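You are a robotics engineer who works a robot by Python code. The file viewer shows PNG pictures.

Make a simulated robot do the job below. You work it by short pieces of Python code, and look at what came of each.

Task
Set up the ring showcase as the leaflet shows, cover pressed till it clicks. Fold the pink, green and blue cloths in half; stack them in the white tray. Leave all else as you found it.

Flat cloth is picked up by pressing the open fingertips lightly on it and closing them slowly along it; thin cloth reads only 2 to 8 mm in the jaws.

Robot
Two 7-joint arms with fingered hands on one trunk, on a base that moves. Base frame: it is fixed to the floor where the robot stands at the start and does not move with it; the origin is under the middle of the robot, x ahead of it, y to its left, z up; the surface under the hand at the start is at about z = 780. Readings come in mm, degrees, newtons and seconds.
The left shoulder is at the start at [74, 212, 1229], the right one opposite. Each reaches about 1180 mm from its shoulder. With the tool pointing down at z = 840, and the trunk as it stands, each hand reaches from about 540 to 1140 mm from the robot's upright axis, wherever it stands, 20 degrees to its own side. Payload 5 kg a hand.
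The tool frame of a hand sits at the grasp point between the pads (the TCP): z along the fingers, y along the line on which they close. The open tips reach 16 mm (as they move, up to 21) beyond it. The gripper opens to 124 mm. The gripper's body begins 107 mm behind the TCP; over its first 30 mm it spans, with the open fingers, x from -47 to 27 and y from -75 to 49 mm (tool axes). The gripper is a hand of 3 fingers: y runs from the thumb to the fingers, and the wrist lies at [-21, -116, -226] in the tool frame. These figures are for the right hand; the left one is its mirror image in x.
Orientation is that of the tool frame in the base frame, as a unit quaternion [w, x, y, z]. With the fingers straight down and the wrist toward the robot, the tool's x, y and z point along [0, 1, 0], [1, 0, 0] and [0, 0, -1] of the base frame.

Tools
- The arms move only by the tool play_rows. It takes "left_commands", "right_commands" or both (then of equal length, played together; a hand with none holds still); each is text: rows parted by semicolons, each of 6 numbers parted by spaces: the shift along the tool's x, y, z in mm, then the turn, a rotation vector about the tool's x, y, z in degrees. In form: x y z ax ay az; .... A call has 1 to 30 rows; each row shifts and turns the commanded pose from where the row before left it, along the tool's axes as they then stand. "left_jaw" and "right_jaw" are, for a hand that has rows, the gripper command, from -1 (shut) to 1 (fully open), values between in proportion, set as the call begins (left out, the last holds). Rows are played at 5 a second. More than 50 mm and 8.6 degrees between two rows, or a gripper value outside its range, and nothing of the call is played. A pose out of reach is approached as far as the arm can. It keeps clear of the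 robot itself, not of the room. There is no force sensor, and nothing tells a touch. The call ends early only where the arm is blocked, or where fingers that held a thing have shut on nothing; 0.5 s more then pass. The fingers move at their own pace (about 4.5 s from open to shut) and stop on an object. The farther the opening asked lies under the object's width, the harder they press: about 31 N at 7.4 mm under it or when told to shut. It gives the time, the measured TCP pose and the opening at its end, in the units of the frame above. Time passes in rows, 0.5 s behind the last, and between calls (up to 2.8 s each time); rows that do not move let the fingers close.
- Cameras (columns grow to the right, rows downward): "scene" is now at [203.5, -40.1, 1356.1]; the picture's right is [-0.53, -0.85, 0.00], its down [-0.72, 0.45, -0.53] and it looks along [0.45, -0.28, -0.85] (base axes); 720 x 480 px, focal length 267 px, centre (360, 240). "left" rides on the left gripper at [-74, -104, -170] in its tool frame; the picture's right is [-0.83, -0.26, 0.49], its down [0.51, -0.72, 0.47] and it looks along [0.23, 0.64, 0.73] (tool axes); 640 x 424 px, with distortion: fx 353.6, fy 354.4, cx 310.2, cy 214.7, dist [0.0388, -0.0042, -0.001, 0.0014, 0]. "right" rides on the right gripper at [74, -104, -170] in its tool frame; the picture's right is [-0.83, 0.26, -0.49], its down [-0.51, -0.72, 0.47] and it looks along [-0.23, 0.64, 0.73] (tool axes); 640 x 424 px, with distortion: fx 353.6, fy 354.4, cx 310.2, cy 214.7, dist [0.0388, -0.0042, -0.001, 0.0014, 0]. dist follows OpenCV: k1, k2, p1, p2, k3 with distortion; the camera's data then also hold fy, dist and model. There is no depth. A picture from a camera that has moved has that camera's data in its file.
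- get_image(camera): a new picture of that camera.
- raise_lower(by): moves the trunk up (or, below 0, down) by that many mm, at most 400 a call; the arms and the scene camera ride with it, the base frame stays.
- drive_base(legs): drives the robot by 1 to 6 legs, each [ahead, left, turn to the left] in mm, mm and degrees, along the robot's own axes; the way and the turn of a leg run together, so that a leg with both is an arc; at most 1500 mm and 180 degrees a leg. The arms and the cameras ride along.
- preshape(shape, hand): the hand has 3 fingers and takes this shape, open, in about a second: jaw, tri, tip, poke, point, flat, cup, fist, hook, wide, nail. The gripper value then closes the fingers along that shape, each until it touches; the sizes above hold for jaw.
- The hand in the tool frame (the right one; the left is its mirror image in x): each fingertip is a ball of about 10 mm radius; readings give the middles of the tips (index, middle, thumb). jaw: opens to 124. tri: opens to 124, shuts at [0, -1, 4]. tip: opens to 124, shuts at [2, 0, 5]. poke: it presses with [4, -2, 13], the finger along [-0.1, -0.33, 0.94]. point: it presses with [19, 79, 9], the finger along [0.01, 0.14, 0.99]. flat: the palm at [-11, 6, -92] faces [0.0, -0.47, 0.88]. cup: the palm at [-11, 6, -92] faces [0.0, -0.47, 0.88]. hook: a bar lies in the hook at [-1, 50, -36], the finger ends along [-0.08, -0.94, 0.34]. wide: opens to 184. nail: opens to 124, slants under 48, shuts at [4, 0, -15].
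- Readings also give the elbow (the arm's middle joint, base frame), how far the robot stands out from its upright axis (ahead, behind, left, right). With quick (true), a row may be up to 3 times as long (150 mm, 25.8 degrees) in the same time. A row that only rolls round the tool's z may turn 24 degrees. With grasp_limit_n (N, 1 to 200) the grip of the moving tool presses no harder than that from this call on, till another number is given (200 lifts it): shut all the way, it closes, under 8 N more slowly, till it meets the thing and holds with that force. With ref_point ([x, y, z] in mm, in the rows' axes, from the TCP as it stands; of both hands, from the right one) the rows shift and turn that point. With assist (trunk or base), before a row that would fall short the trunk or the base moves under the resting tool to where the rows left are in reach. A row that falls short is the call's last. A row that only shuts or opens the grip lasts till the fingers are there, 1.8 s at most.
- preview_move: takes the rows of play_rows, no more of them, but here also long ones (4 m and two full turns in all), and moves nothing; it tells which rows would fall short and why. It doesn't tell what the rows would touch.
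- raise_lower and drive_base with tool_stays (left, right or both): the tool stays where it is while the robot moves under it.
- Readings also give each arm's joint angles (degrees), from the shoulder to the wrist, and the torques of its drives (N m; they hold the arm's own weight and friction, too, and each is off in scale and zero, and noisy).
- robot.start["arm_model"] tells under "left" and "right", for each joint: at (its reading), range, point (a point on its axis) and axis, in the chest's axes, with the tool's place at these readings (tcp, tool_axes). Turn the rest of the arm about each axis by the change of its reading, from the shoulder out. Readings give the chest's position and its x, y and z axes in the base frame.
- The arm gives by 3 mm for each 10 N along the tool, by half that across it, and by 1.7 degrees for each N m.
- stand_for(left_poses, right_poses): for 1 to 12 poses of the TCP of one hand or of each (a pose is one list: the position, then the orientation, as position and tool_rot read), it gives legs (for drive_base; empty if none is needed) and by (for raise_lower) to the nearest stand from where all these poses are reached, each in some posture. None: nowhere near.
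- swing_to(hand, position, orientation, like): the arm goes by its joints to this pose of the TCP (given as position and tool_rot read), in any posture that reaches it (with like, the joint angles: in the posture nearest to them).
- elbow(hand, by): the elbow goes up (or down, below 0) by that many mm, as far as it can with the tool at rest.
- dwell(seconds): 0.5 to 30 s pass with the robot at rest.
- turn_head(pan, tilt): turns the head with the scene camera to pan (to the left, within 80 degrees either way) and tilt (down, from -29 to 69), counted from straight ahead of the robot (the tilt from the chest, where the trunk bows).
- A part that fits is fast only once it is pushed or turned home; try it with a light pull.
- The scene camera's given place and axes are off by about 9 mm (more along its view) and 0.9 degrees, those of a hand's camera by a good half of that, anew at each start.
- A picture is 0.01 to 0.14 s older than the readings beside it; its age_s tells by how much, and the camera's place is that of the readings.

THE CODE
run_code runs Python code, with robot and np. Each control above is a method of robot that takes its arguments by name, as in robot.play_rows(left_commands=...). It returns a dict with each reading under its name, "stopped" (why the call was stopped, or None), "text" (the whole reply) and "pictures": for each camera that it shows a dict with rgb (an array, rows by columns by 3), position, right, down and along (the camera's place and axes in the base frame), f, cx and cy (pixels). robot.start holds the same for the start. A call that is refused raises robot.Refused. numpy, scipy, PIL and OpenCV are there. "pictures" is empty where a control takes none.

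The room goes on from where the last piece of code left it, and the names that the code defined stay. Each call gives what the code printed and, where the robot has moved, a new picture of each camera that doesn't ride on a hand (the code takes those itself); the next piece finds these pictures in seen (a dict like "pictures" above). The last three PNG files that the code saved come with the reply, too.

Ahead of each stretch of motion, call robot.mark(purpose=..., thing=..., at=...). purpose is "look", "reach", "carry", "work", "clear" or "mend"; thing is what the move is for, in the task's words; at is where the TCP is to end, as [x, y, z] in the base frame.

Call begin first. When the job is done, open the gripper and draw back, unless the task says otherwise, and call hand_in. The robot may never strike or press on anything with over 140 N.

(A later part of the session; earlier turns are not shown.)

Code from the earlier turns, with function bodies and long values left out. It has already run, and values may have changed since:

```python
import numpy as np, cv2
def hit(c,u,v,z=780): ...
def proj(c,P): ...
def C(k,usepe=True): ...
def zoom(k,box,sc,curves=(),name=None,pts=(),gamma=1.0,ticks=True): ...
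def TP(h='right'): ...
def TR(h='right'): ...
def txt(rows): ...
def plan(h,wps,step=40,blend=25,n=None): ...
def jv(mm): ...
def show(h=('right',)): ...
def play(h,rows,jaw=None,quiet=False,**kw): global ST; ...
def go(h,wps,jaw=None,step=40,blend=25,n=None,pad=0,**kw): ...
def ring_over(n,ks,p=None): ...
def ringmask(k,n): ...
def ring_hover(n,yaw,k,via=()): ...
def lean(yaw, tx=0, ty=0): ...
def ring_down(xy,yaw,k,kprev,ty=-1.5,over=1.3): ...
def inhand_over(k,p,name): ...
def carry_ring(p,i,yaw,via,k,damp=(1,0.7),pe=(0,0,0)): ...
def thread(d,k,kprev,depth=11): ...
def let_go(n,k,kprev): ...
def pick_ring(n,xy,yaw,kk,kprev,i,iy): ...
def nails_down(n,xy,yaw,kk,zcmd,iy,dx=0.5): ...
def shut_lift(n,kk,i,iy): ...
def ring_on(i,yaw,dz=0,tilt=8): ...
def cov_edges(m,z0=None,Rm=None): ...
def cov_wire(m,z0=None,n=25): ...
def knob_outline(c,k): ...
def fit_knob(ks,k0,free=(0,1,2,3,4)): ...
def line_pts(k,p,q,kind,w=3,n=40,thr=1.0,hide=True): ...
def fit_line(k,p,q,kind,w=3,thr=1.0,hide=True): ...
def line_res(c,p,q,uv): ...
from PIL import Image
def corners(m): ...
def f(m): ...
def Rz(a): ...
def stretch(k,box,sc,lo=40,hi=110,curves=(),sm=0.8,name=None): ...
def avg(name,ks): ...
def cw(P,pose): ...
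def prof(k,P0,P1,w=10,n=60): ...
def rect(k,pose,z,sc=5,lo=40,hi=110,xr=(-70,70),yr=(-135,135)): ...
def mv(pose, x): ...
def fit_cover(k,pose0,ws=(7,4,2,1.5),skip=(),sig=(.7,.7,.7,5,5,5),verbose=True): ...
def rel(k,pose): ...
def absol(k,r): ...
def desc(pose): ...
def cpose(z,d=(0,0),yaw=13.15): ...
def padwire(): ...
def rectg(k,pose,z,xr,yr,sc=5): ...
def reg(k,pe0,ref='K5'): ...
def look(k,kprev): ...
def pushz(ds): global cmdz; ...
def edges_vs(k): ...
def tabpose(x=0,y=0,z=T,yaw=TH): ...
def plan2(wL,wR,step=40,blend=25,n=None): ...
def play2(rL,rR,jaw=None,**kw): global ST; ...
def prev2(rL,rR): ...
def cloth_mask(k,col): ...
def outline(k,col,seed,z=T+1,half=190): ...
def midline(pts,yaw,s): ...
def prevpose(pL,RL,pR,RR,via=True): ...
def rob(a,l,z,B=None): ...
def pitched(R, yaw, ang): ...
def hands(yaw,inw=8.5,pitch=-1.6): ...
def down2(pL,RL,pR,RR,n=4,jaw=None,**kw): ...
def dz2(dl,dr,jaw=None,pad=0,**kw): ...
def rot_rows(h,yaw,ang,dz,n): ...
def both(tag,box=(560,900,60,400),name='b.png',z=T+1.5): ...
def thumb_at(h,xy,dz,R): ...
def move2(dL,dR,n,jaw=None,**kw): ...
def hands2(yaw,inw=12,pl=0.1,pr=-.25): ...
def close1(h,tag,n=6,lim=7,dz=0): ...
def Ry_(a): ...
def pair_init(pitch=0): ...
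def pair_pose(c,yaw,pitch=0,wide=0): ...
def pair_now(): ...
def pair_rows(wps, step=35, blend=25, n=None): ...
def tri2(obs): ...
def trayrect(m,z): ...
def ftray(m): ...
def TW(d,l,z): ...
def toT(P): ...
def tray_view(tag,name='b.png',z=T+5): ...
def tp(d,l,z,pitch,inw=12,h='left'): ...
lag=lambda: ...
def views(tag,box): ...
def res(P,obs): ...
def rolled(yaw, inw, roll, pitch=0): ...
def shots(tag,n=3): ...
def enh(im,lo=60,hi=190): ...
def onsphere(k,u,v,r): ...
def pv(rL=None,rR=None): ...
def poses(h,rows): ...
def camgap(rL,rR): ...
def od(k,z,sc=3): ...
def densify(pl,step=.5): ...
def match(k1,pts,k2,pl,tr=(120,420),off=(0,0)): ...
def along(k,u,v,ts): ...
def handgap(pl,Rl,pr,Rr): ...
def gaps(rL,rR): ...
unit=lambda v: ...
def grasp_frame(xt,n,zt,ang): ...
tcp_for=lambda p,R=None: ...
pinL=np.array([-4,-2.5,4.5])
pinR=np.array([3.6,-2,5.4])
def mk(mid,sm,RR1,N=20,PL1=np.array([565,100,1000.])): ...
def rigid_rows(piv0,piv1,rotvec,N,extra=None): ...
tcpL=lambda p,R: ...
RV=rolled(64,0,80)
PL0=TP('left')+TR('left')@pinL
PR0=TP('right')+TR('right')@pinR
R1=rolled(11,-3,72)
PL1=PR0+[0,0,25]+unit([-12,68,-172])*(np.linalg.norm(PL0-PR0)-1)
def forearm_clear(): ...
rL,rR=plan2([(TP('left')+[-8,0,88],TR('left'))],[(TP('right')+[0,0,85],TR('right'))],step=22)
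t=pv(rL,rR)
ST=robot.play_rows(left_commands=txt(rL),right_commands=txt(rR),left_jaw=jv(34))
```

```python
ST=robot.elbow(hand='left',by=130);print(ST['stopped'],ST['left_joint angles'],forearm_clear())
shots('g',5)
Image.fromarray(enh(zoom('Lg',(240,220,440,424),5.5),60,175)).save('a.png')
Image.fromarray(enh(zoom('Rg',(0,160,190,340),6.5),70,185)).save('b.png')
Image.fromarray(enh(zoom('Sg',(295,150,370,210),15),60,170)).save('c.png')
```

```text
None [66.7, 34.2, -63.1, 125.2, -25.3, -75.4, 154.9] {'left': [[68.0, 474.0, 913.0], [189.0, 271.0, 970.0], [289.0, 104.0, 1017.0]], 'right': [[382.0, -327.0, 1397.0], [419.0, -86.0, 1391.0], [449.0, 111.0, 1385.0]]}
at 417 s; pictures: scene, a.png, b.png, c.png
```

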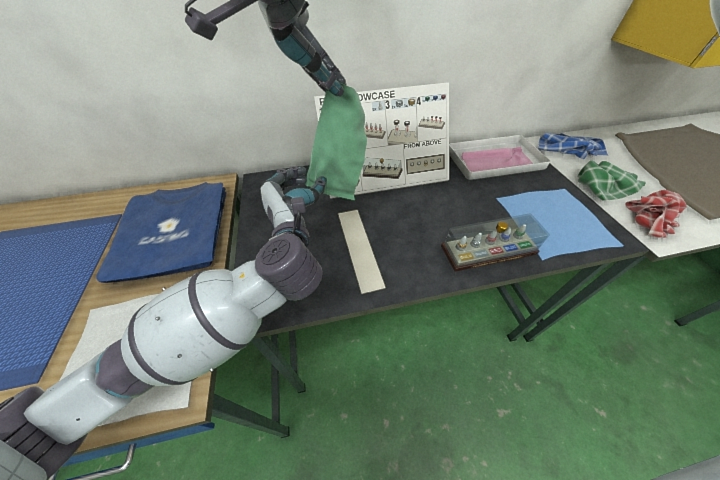

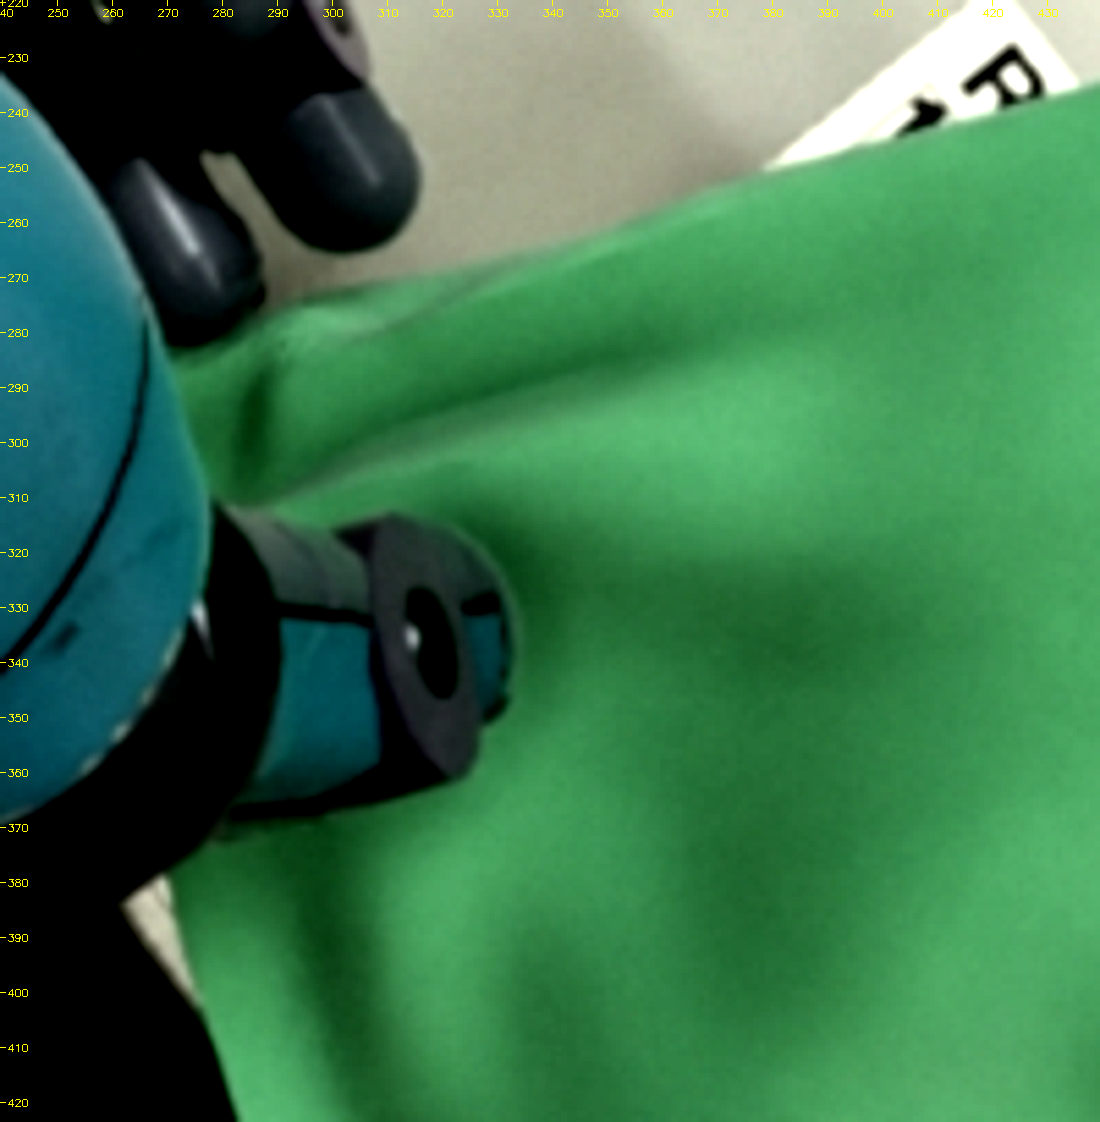

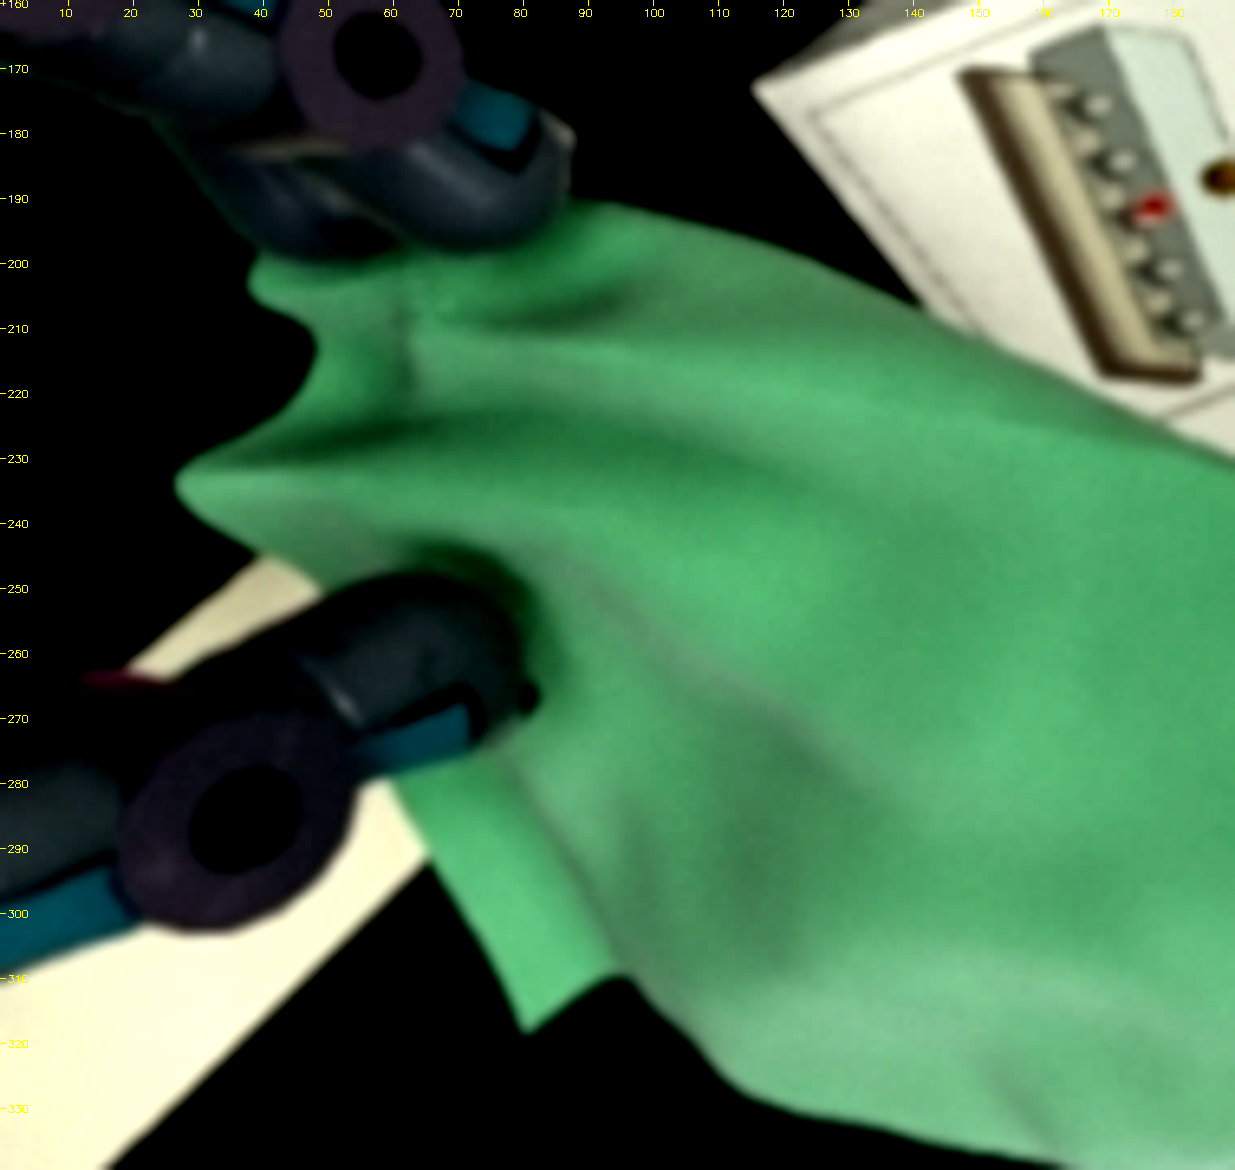

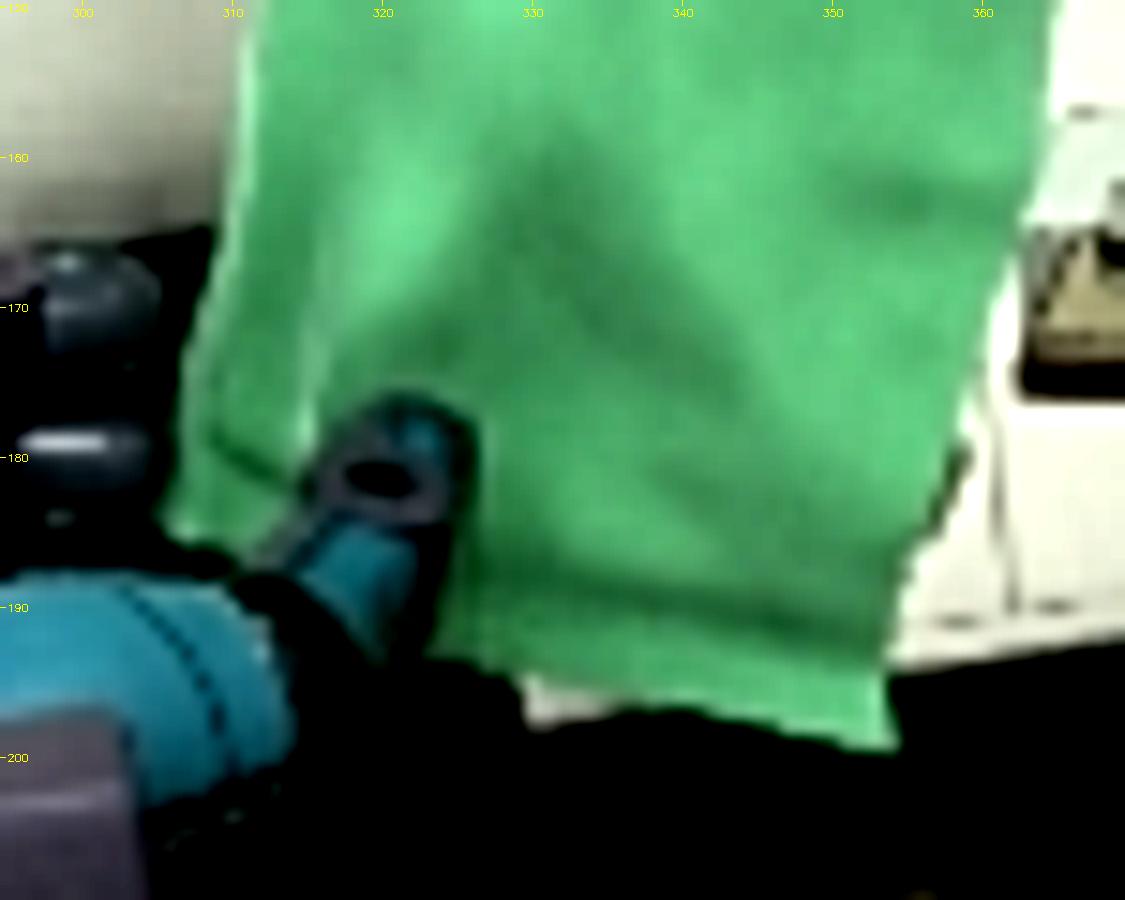

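```python
for n_,o in {'crest end':[('Rg',38,203),('Sg',305.5,184.7)],'valley end':[('Rg',48,212),('Sg',310,187)],'crease knee':[('Lg',289,284),('Rg',62,209),('Sg',308,177.5)],'valley knee':[('Lg',284,305),('Rg',62,222),('Sg',313,182)],'corner':[('Rg',80.5,318.5),('Sg',354.7,199.5)]}.items():
    P=tri2(o);print(n_,P.round(),res(P,o))
for i,nm in enumerate(('index','middle','thumb')):
    p=TP('left')+TR('left')@np.array(ST['left_fingertips'][i]);print(nm,p.round(),[proj(C(k),p)[0].round(0).tolist() for k in ('Lg','Rg','Sg')])
# the tube's outline as seen by the three cameras, at the height of the pinch
for k,pl in (('Rg',[(87,190),(100,192),(120,198)]),('Sg',[(306.5,178),(307,173),(309,167)]),('Lg',[(290,275),(305,271),(330,266)])):
    for u,v in pl: print(k,(u,v),[hit(C(k),u,v,z).round().tolist() for z in (1000,1010,1020)])
```

```text
crest end [553. 118. 970.] [[2.1, 1.1], [-0.5, 0.3]]
valley end [559. 109. 959.] [[0.3, 0.2], [-0.1, 0.1]]
crease knee [559. 108. 986.] [[-1.5, -3.2], [2.9, 1.9], [0.1, 0.5]]
valley knee [558.  98. 974.] [[-1.7, -1.9], [1.8, 1.3], [0.1, 0.1]]
corner [547.   4. 925.] [[2.5, 0.8], [-0.7, 0.6]]
index [ 560.  120. 1007.] [[302.0, 247.0], [72.0, 194.0], [301.0, 170.0]]
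middle [557. 122. 984.] [[274.0, 264.0], [51.0, 195.0], [302.0, 179.0]]
thumb [ 532.   74. 1000.] [[315.0, 329.0], [64.0, 270.0], [321.0, 180.0]]
Rg (87, 190) [[574.0, 118.0, 1000.0], [569.0, 119.0, 1010.0], [564.0, 121.0, 1020.0]]
Rg (100, 192) [[581.0, 112.0, 1000.0], [576.0, 114.0, 1010.0], [571.0, 116.0, 1020.0]]
Rg (120, 198) [[593.0, 102.0, 1000.0], [588.0, 104.0, 1010.0], [582.0, 106.0, 1020.0]]
Sg (306.5, 178) [[540.0, 108.0, 1000.0], [526.0, 104.0, 1010.0], [513.0, 101.0, 1020.0]]
Sg (307, 173) [[558.0, 109.0, 1000.0], [544.0, 105.0, 1010.0], [530.0, 102.0, 1020.0]]
Sg (309, 167) [[581.0, 107.0, 1000.0], [567.0, 103.0, 1010.0], [552.0, 100.0, 1020.0]]
Lg (290, 275) [[539.0, 108.0, 1000.0], [521.0, 105.0, 1010.0], [503.0, 102.0, 1020.0]]
Lg (305, 271) [[559.0, 107.0, 1000.0], [539.0, 104.0, 1010.0], [519.0, 102.0, 1020.0]]
Lg (330, 266) [[598.0, 104.0, 1000.0], [574.0, 102.0, 1010.0], [550.0, 100.0, 1020.0]]
at 417 s; pictures: none, as the robot has not moved
```

```python
RV=rolled(38,0,76);tl=np.array([0.3,-32,3.6])
robot.mark(purpose='mend',thing='green cloth',at=[560,90,1002])
rL=plan('left',[(tcpL([541,80,1002],rolled(48,0,78)),rolled(48,0,78)),(tcpL([552,80,1002],RV),RV)],18,12,None);t=pv(rL,None);print(len(rL),t[0])
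play('left',rL,42);print(forearm_clear()['left'])
shots('h',1)
Image.fromarray(np.hstack([enh(zoom('Lh',(220,220,480,424),3.4),20,190),enh(zoom('Rh',(0,130,260,334),3.4),20,190)])).save('a.png')
Image.fromarray(enh(zoom('Sh',(280,130,390,215),8),20,200)).save('b.png')
```

```text
10 every row is in reach
left t 419.2 p [ 576.   102.5 1003.7] yaw 38.2 z-axis [0.6, -0.763, -0.242] gap 40.3 [[-7.7, 29.9, 5.7], [16.7, 29.5, 4.8], [0.4, -31.2, 2.7]] q [73.5, 43.7, -62.0, 119.3, -2.3, -44.1, 144.8] tau [29.69, 7.84, 21.03, 4.5, -1.09, 1.31, 0.47] stopped None
[[58.0, 539.0, 982.0], [216.0, 356.0, 1013.0], [346.0, 207.0, 1038.0]]
at 419 s; pictures: scene, a.png, b.png
```

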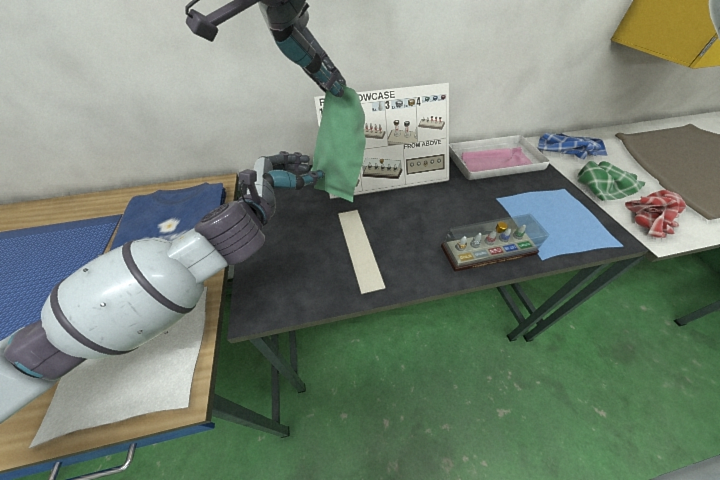

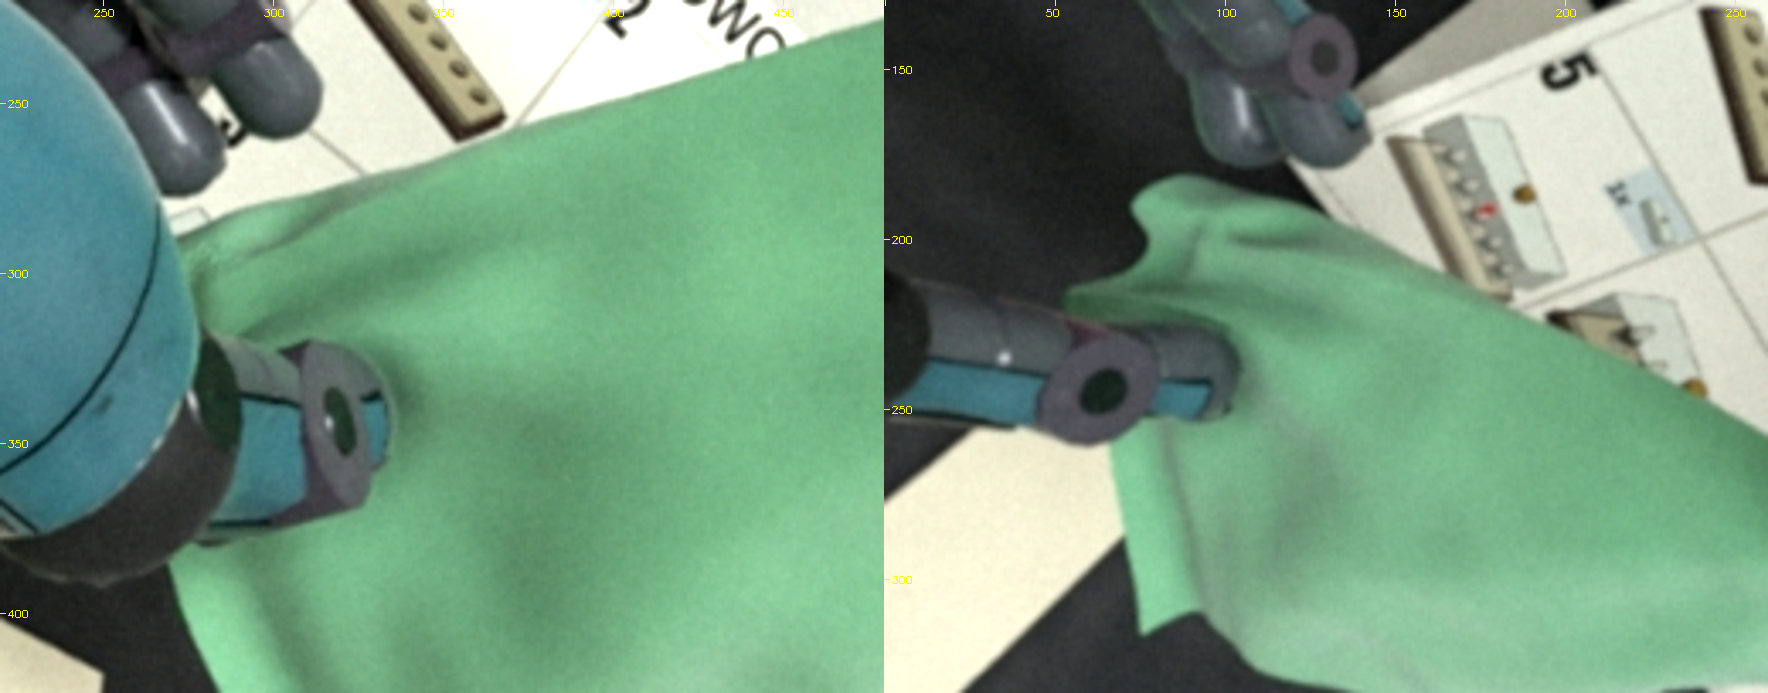

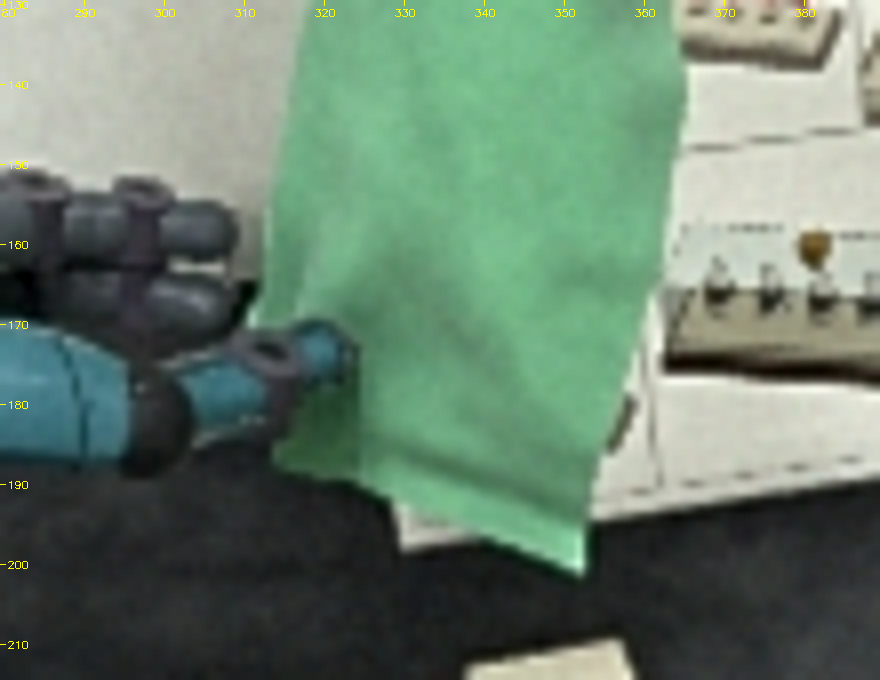

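```python
RV=rolled(28,0,76);tl=np.array([0.3,-35,3.6])
go('left',[(tcpL([551,81,1002],RV),RV)],jaw=48,n=4)
play('left',[np.r_[0,-d,0,0,0,0] for d in (2,3,3.5,3.5,3.5,3.5,3,2,1)]+[np.zeros(6)]*3,0,grasp_limit_n=200)
shots('i',2)
Image.fromarray(np.hstack([enh(zoom('Li',(220,220,480,424),3.4),20,190),enh(zoom('Ri',(0,130,260,334),3.4),20,190)])).save('a.png')
Image.fromarray(enh(zoom('Si',(280,90,390,215),8),20,200)).save('b.png')
```

```text
left t 421.9 p [ 580.   100.8 1002.7] yaw 27.9 z-axis [0.456, -0.856, -0.244] gap 46.5 [[-7.5, 33.0, 5.4], [16.3, 33.5, 4.4], [-0.6, -34.7, 3.8]] q [78.2, 46.7, -65.5, 115.0, 6.5, -29.6, 139.5] tau [31.38, 7.44, 22.33, 4.32, -0.81, 1.57, 0.6] stopped None
left t 424.4 p [ 557.9   88.4 1002.8] yaw 27.9 z-axis [0.456, -0.856, -0.244] gap 0.0 [[-9.1, 5.0, 5.4], [14.9, 2.3, 3.9], [-0.6, -12.0, 4.3]] q [76.8, 47.1, -65.4, 118.4, 4.2, -32.2, 141.0] tau [29.76, 7.07, 21.09, 2.71, -0.95, 1.58, 0.37] stopped None
at 425 s; pictures: scene, a.png, b.png
```

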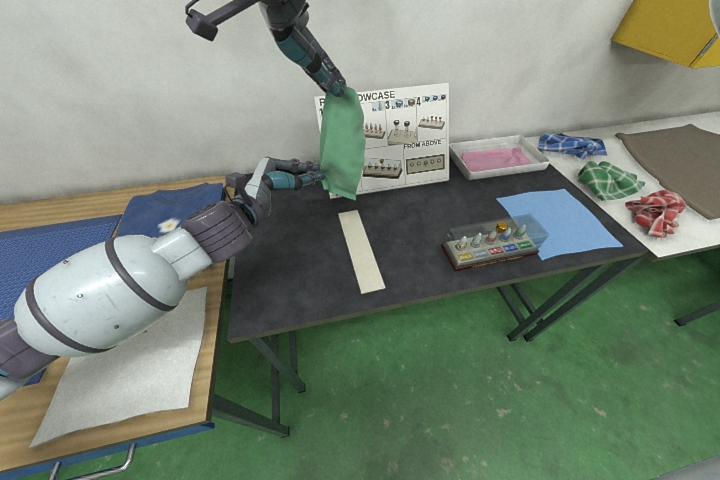

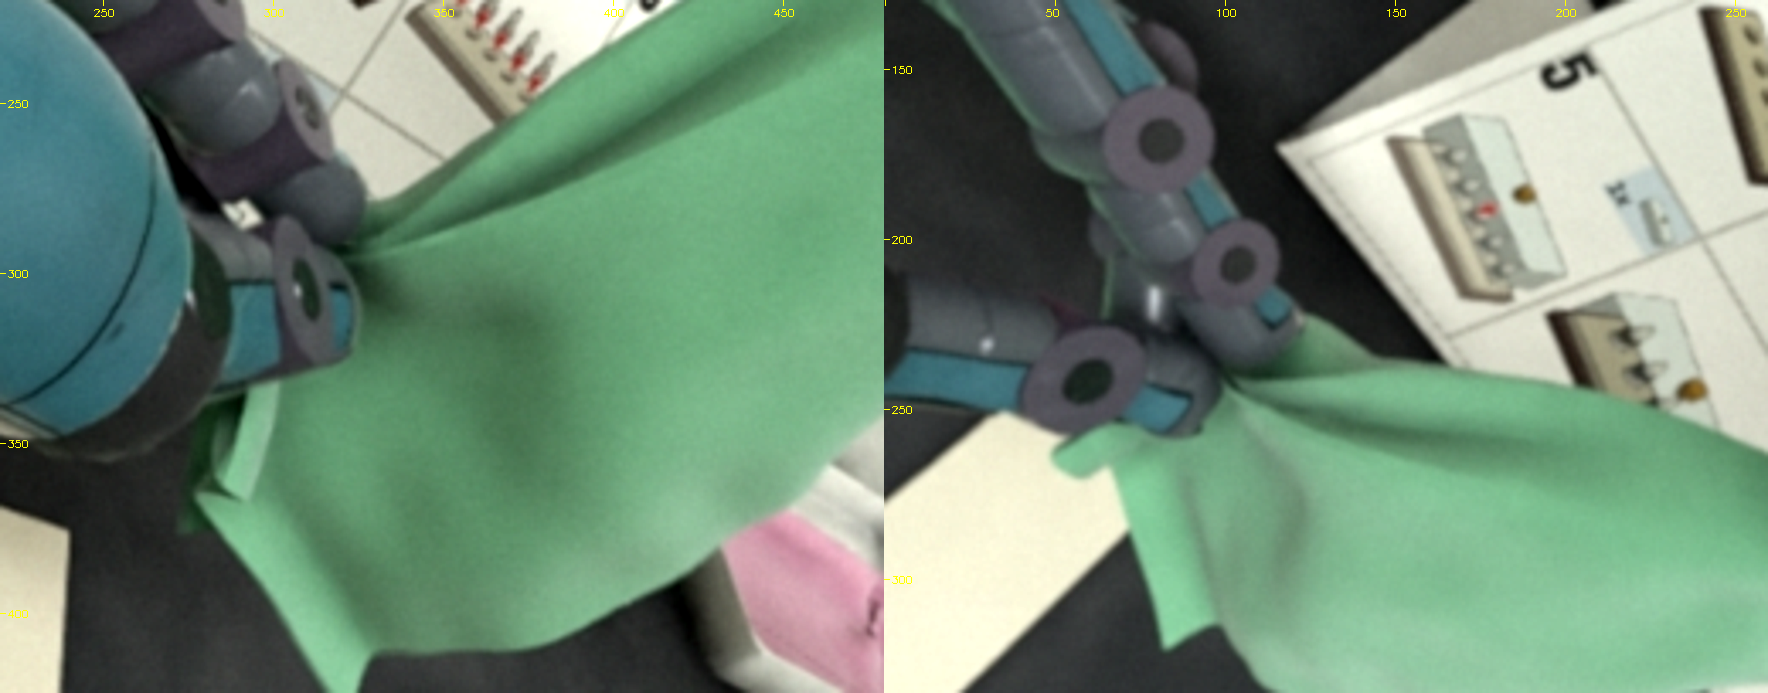

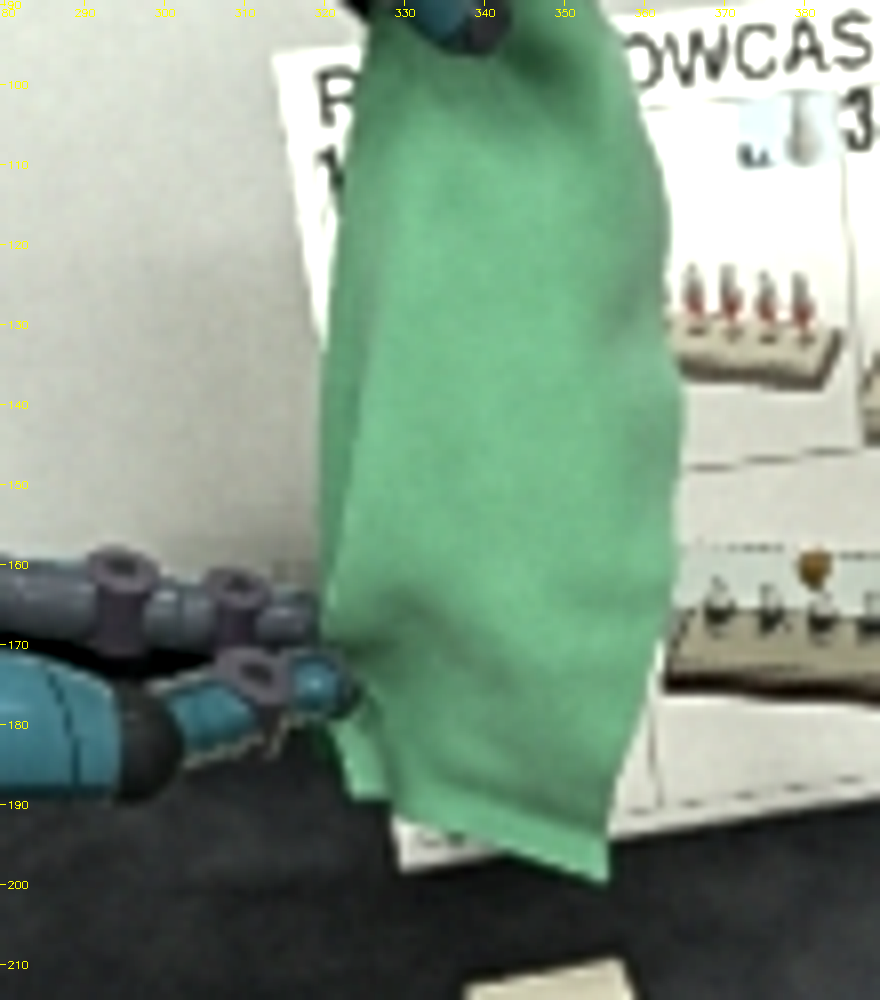

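```python
PL0=TP('left')+TR('left')@pinL;PR0=TP('right')+TR('right')@pinR;D=np.linalg.norm(PL0-PR0);print(PL0.round(),PR0.round(),D)
R1=rolled(11,0,68);PL1=PR0+unit([-18,84,-160])*(D-1);print(PL1.round())
go('left',[(PL1-R1@pinL,R1)],step=16,pad=2);print(forearm_clear()['left'])
shots('j',3)
Image.fromarray(np.hstack([enh(zoom('Lj',(220,200,500,424),3.2),20,190),enh(zoom('Rj',(0,130,280,354),3.2),20,190)])).save('a.png')
Image.fromarray(enh(zoom('Sj',(280,90,390,215),8),20,200)).save('b.png')
```

```text
[ 558.   83. 1006.] [ 575.   36. 1171.] 172.96736362516825
[ 558.  115. 1020.]
left t 427.5 p [ 558.5  121.4 1017.4] yaw 10.8 z-axis [0.172, -0.912, -0.373] gap 0.0 [[-7.7, 5.2, 5.8], [13.4, 2.2, 4.1], [-0.6, -12.0, 4.3]] q [109.1, 53.6, -96.9, 110.6, 37.1, -8.6, 120.9] tau [34.22, 1.82, 24.06, -1.75, 0.07, 1.82, 0.44] stopped None
[[80.0, 600.0, 1175.0], [258.0, 442.0, 1124.0], [404.0, 313.0, 1083.0]]
at 428 s; pictures: scene, a.png, b.png
```

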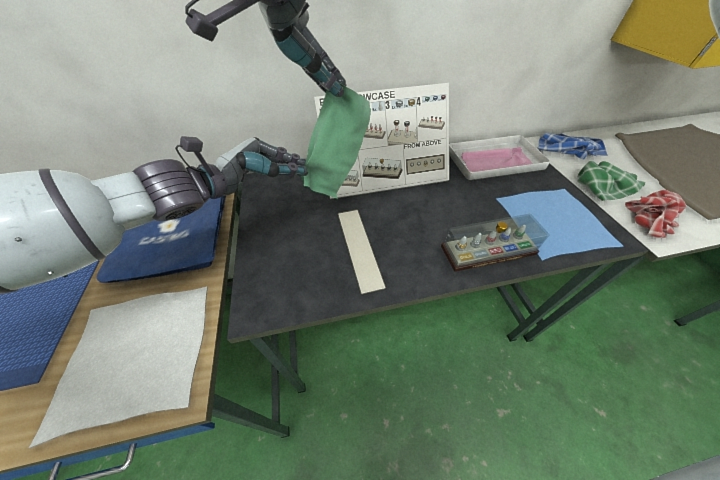

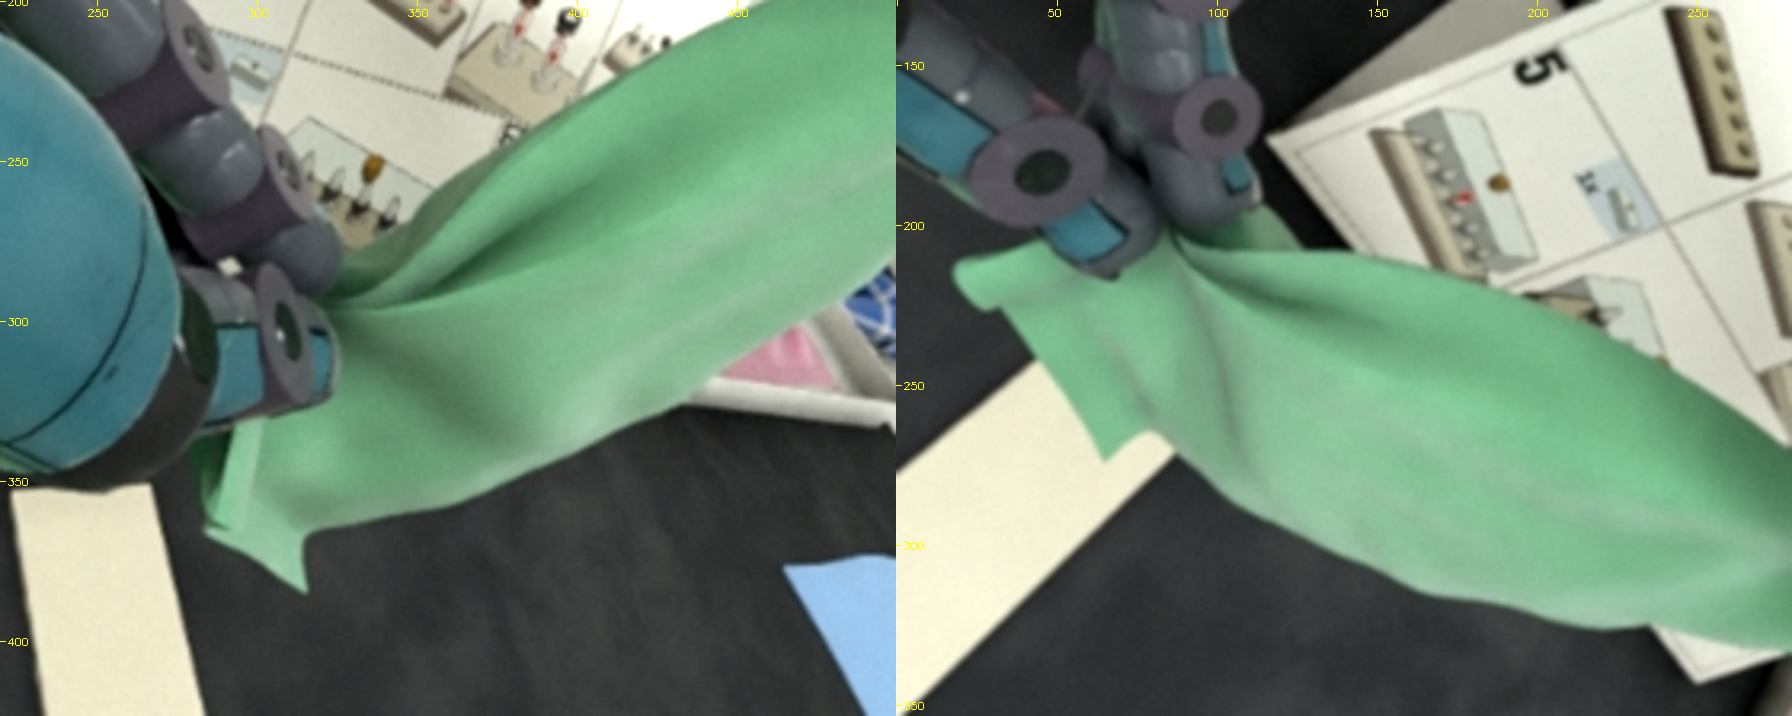

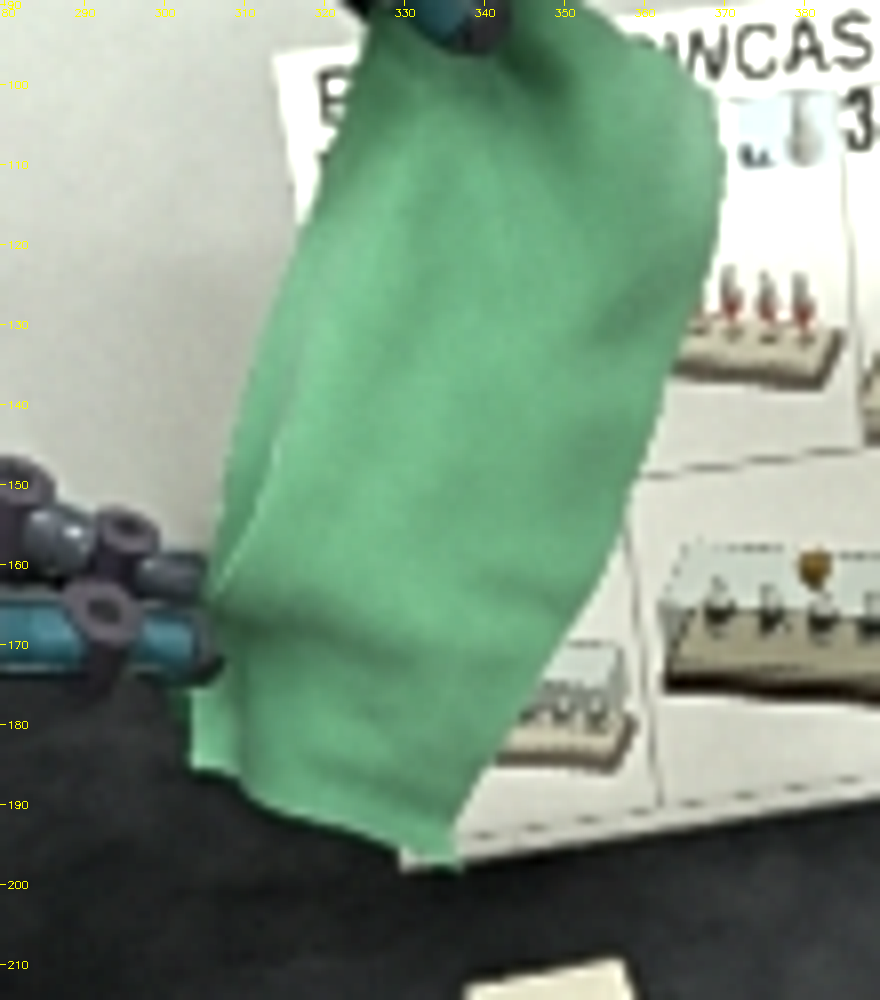

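```python
play('left',[np.r_[0,d,0,0,0,0] for d in (2,3,3,3,3,2)]+[np.zeros(6)]*5,60)
shots('k',4)
Image.fromarray(np.hstack([enh(zoom('Lk',(220,200,500,424),3.2),20,190),enh(zoom('Rk',(0,130,280,354),3.2),20,190)])).save('a.png')
Image.fromarray(enh(zoom('Sk',(280,90,390,215),8),20,200)).save('b.png')
```

```text
left t 429.9 p [ 575.1  123.7 1017.6] yaw 10.7 z-axis [0.171, -0.911, -0.374] gap 58.5 [[-8.8, 40.2, 4.9], [16.1, 40.0, 4.6], [0.0, -40.8, 4.2]] q [111.1, 52.1, -99.0, 108.0, 38.7, -7.0, 120.3] tau [34.8, 1.45, 24.15, -3.0, -0.06, 1.79, 0.42] stopped None
at 431 s; pictures: scene, a.png, b.png
```

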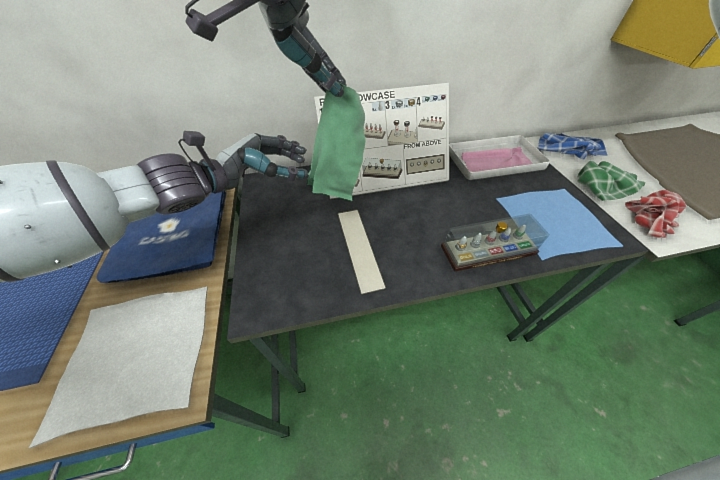

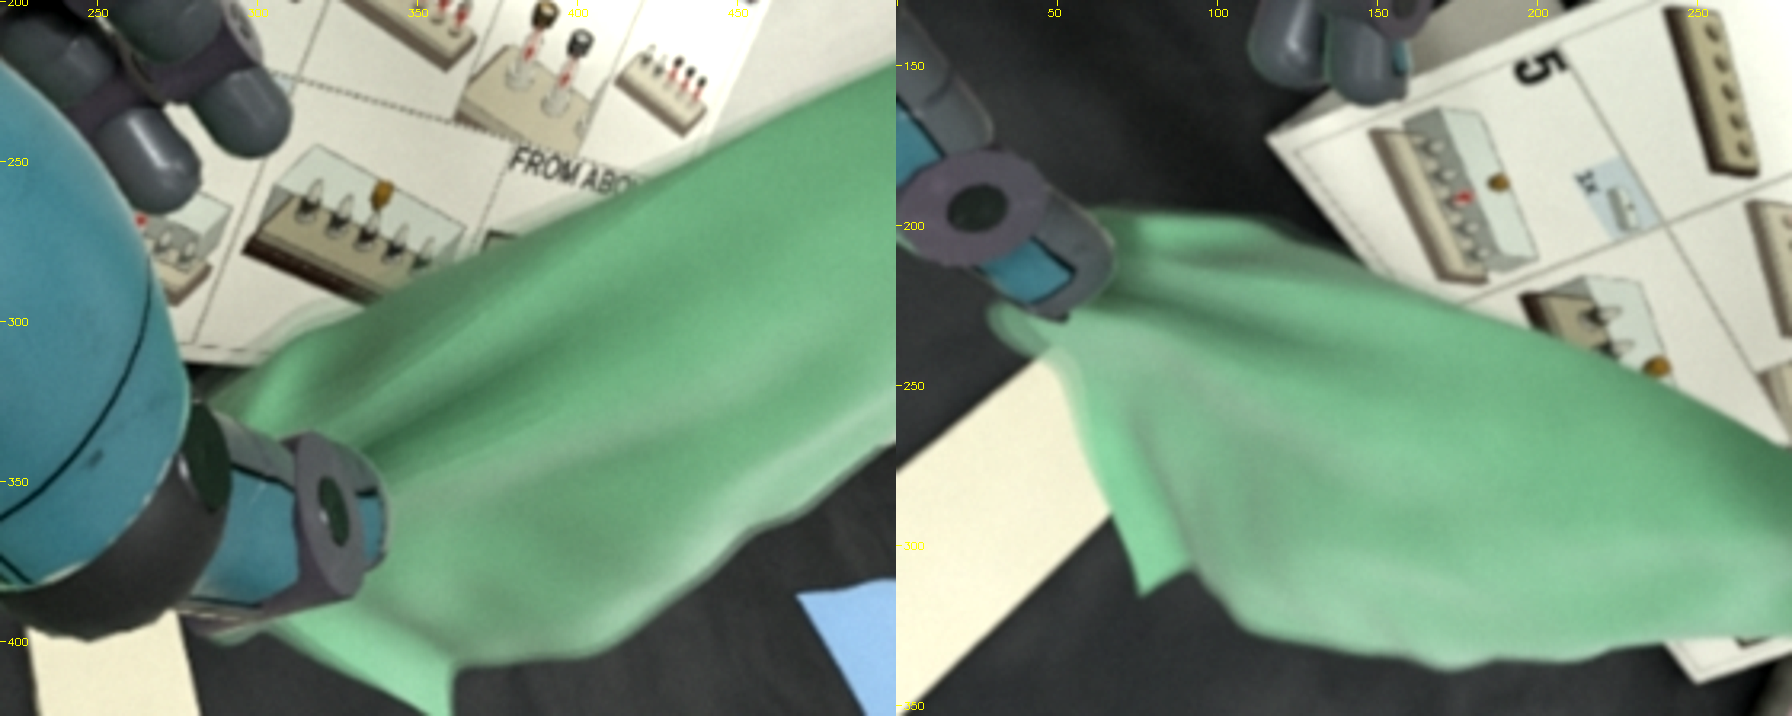

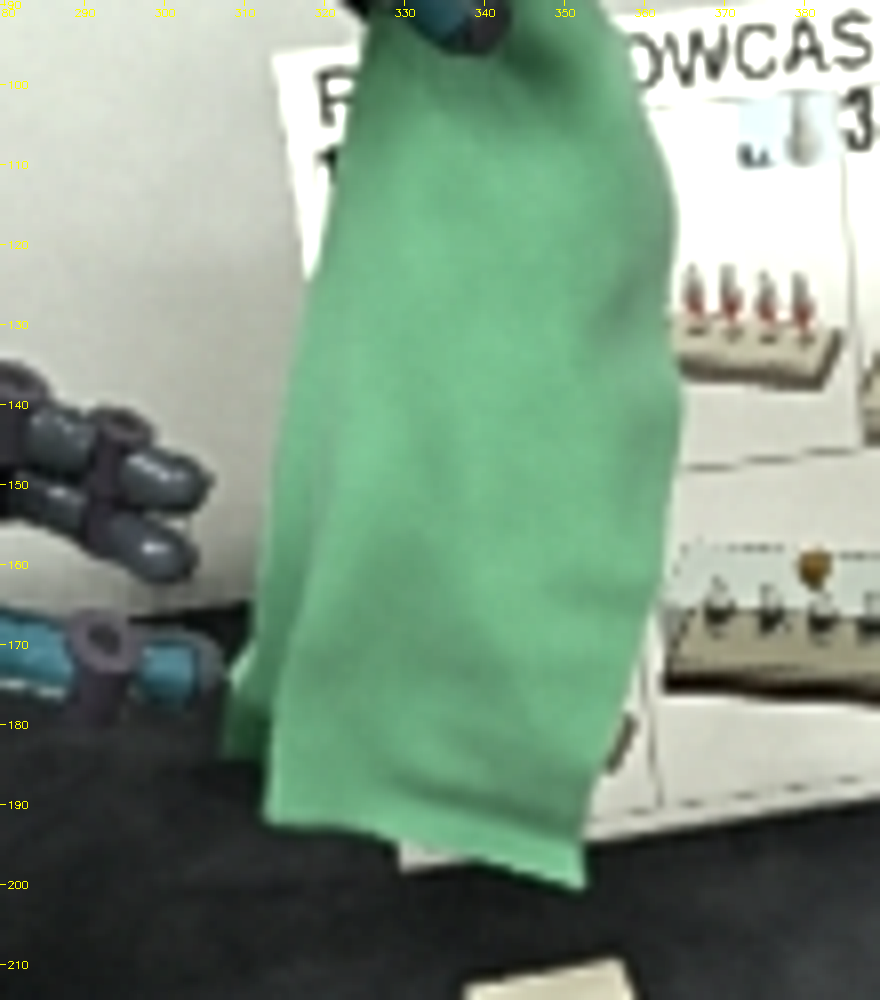

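```python
RV=rolled(27,0,74);G3=np.array([568,83,1004.])
rL=plan('left',[(np.array([573,108,1008.]),rolled(15,0,72)),(G3,RV)],16,12,None);t=pv(rL,None);print(len(rL),t[0])
robot.mark(purpose='mend',thing='green cloth',at=[float(x) for x in G3])
play('left',rL,70);print(forearm_clear()['left'])
shots('l',3)
Image.fromarray(np.hstack([enh(zoom('Ll',(220,200,500,424),3.2),20,190),enh(zoom('Rl',(0,130,280,354),3.2),20,190)])).save('a.png')
Image.fromarray(enh(zoom('Sl',(280,120,390,215),8),20,200)).save('b.png')
for i,nm in enumerate(('index','middle','thumb')):
    p=TP('left')+TR('left')@np.array(ST['left_fingertips'][i]);print(nm,p.round())
```

```text
9 every row is in reach
left t 433.0 p [ 567.8   83.5 1004.4] yaw 26.9 z-axis [0.435, -0.858, -0.274] gap 68.3 [[-9.1, 44.1, 5.3], [15.8, 44.2, 5.0], [0.2, -45.2, 4.6]] q [78.1, 46.0, -65.1, 117.1, 9.8, -32.7, 135.5] tau [30.62, 7.4, 22.73, 2.13, -0.89, 1.55, 0.38] stopped None
[[63.0, 554.0, 1010.0], [228.0, 376.0, 1030.0], [363.0, 230.0, 1047.0]]
index [ 611.   97. 1012.]
middle [607. 103. 988.]
thumb [ 529.   59. 1003.]
at 433 s; pictures: scene, a.png, b.png
```

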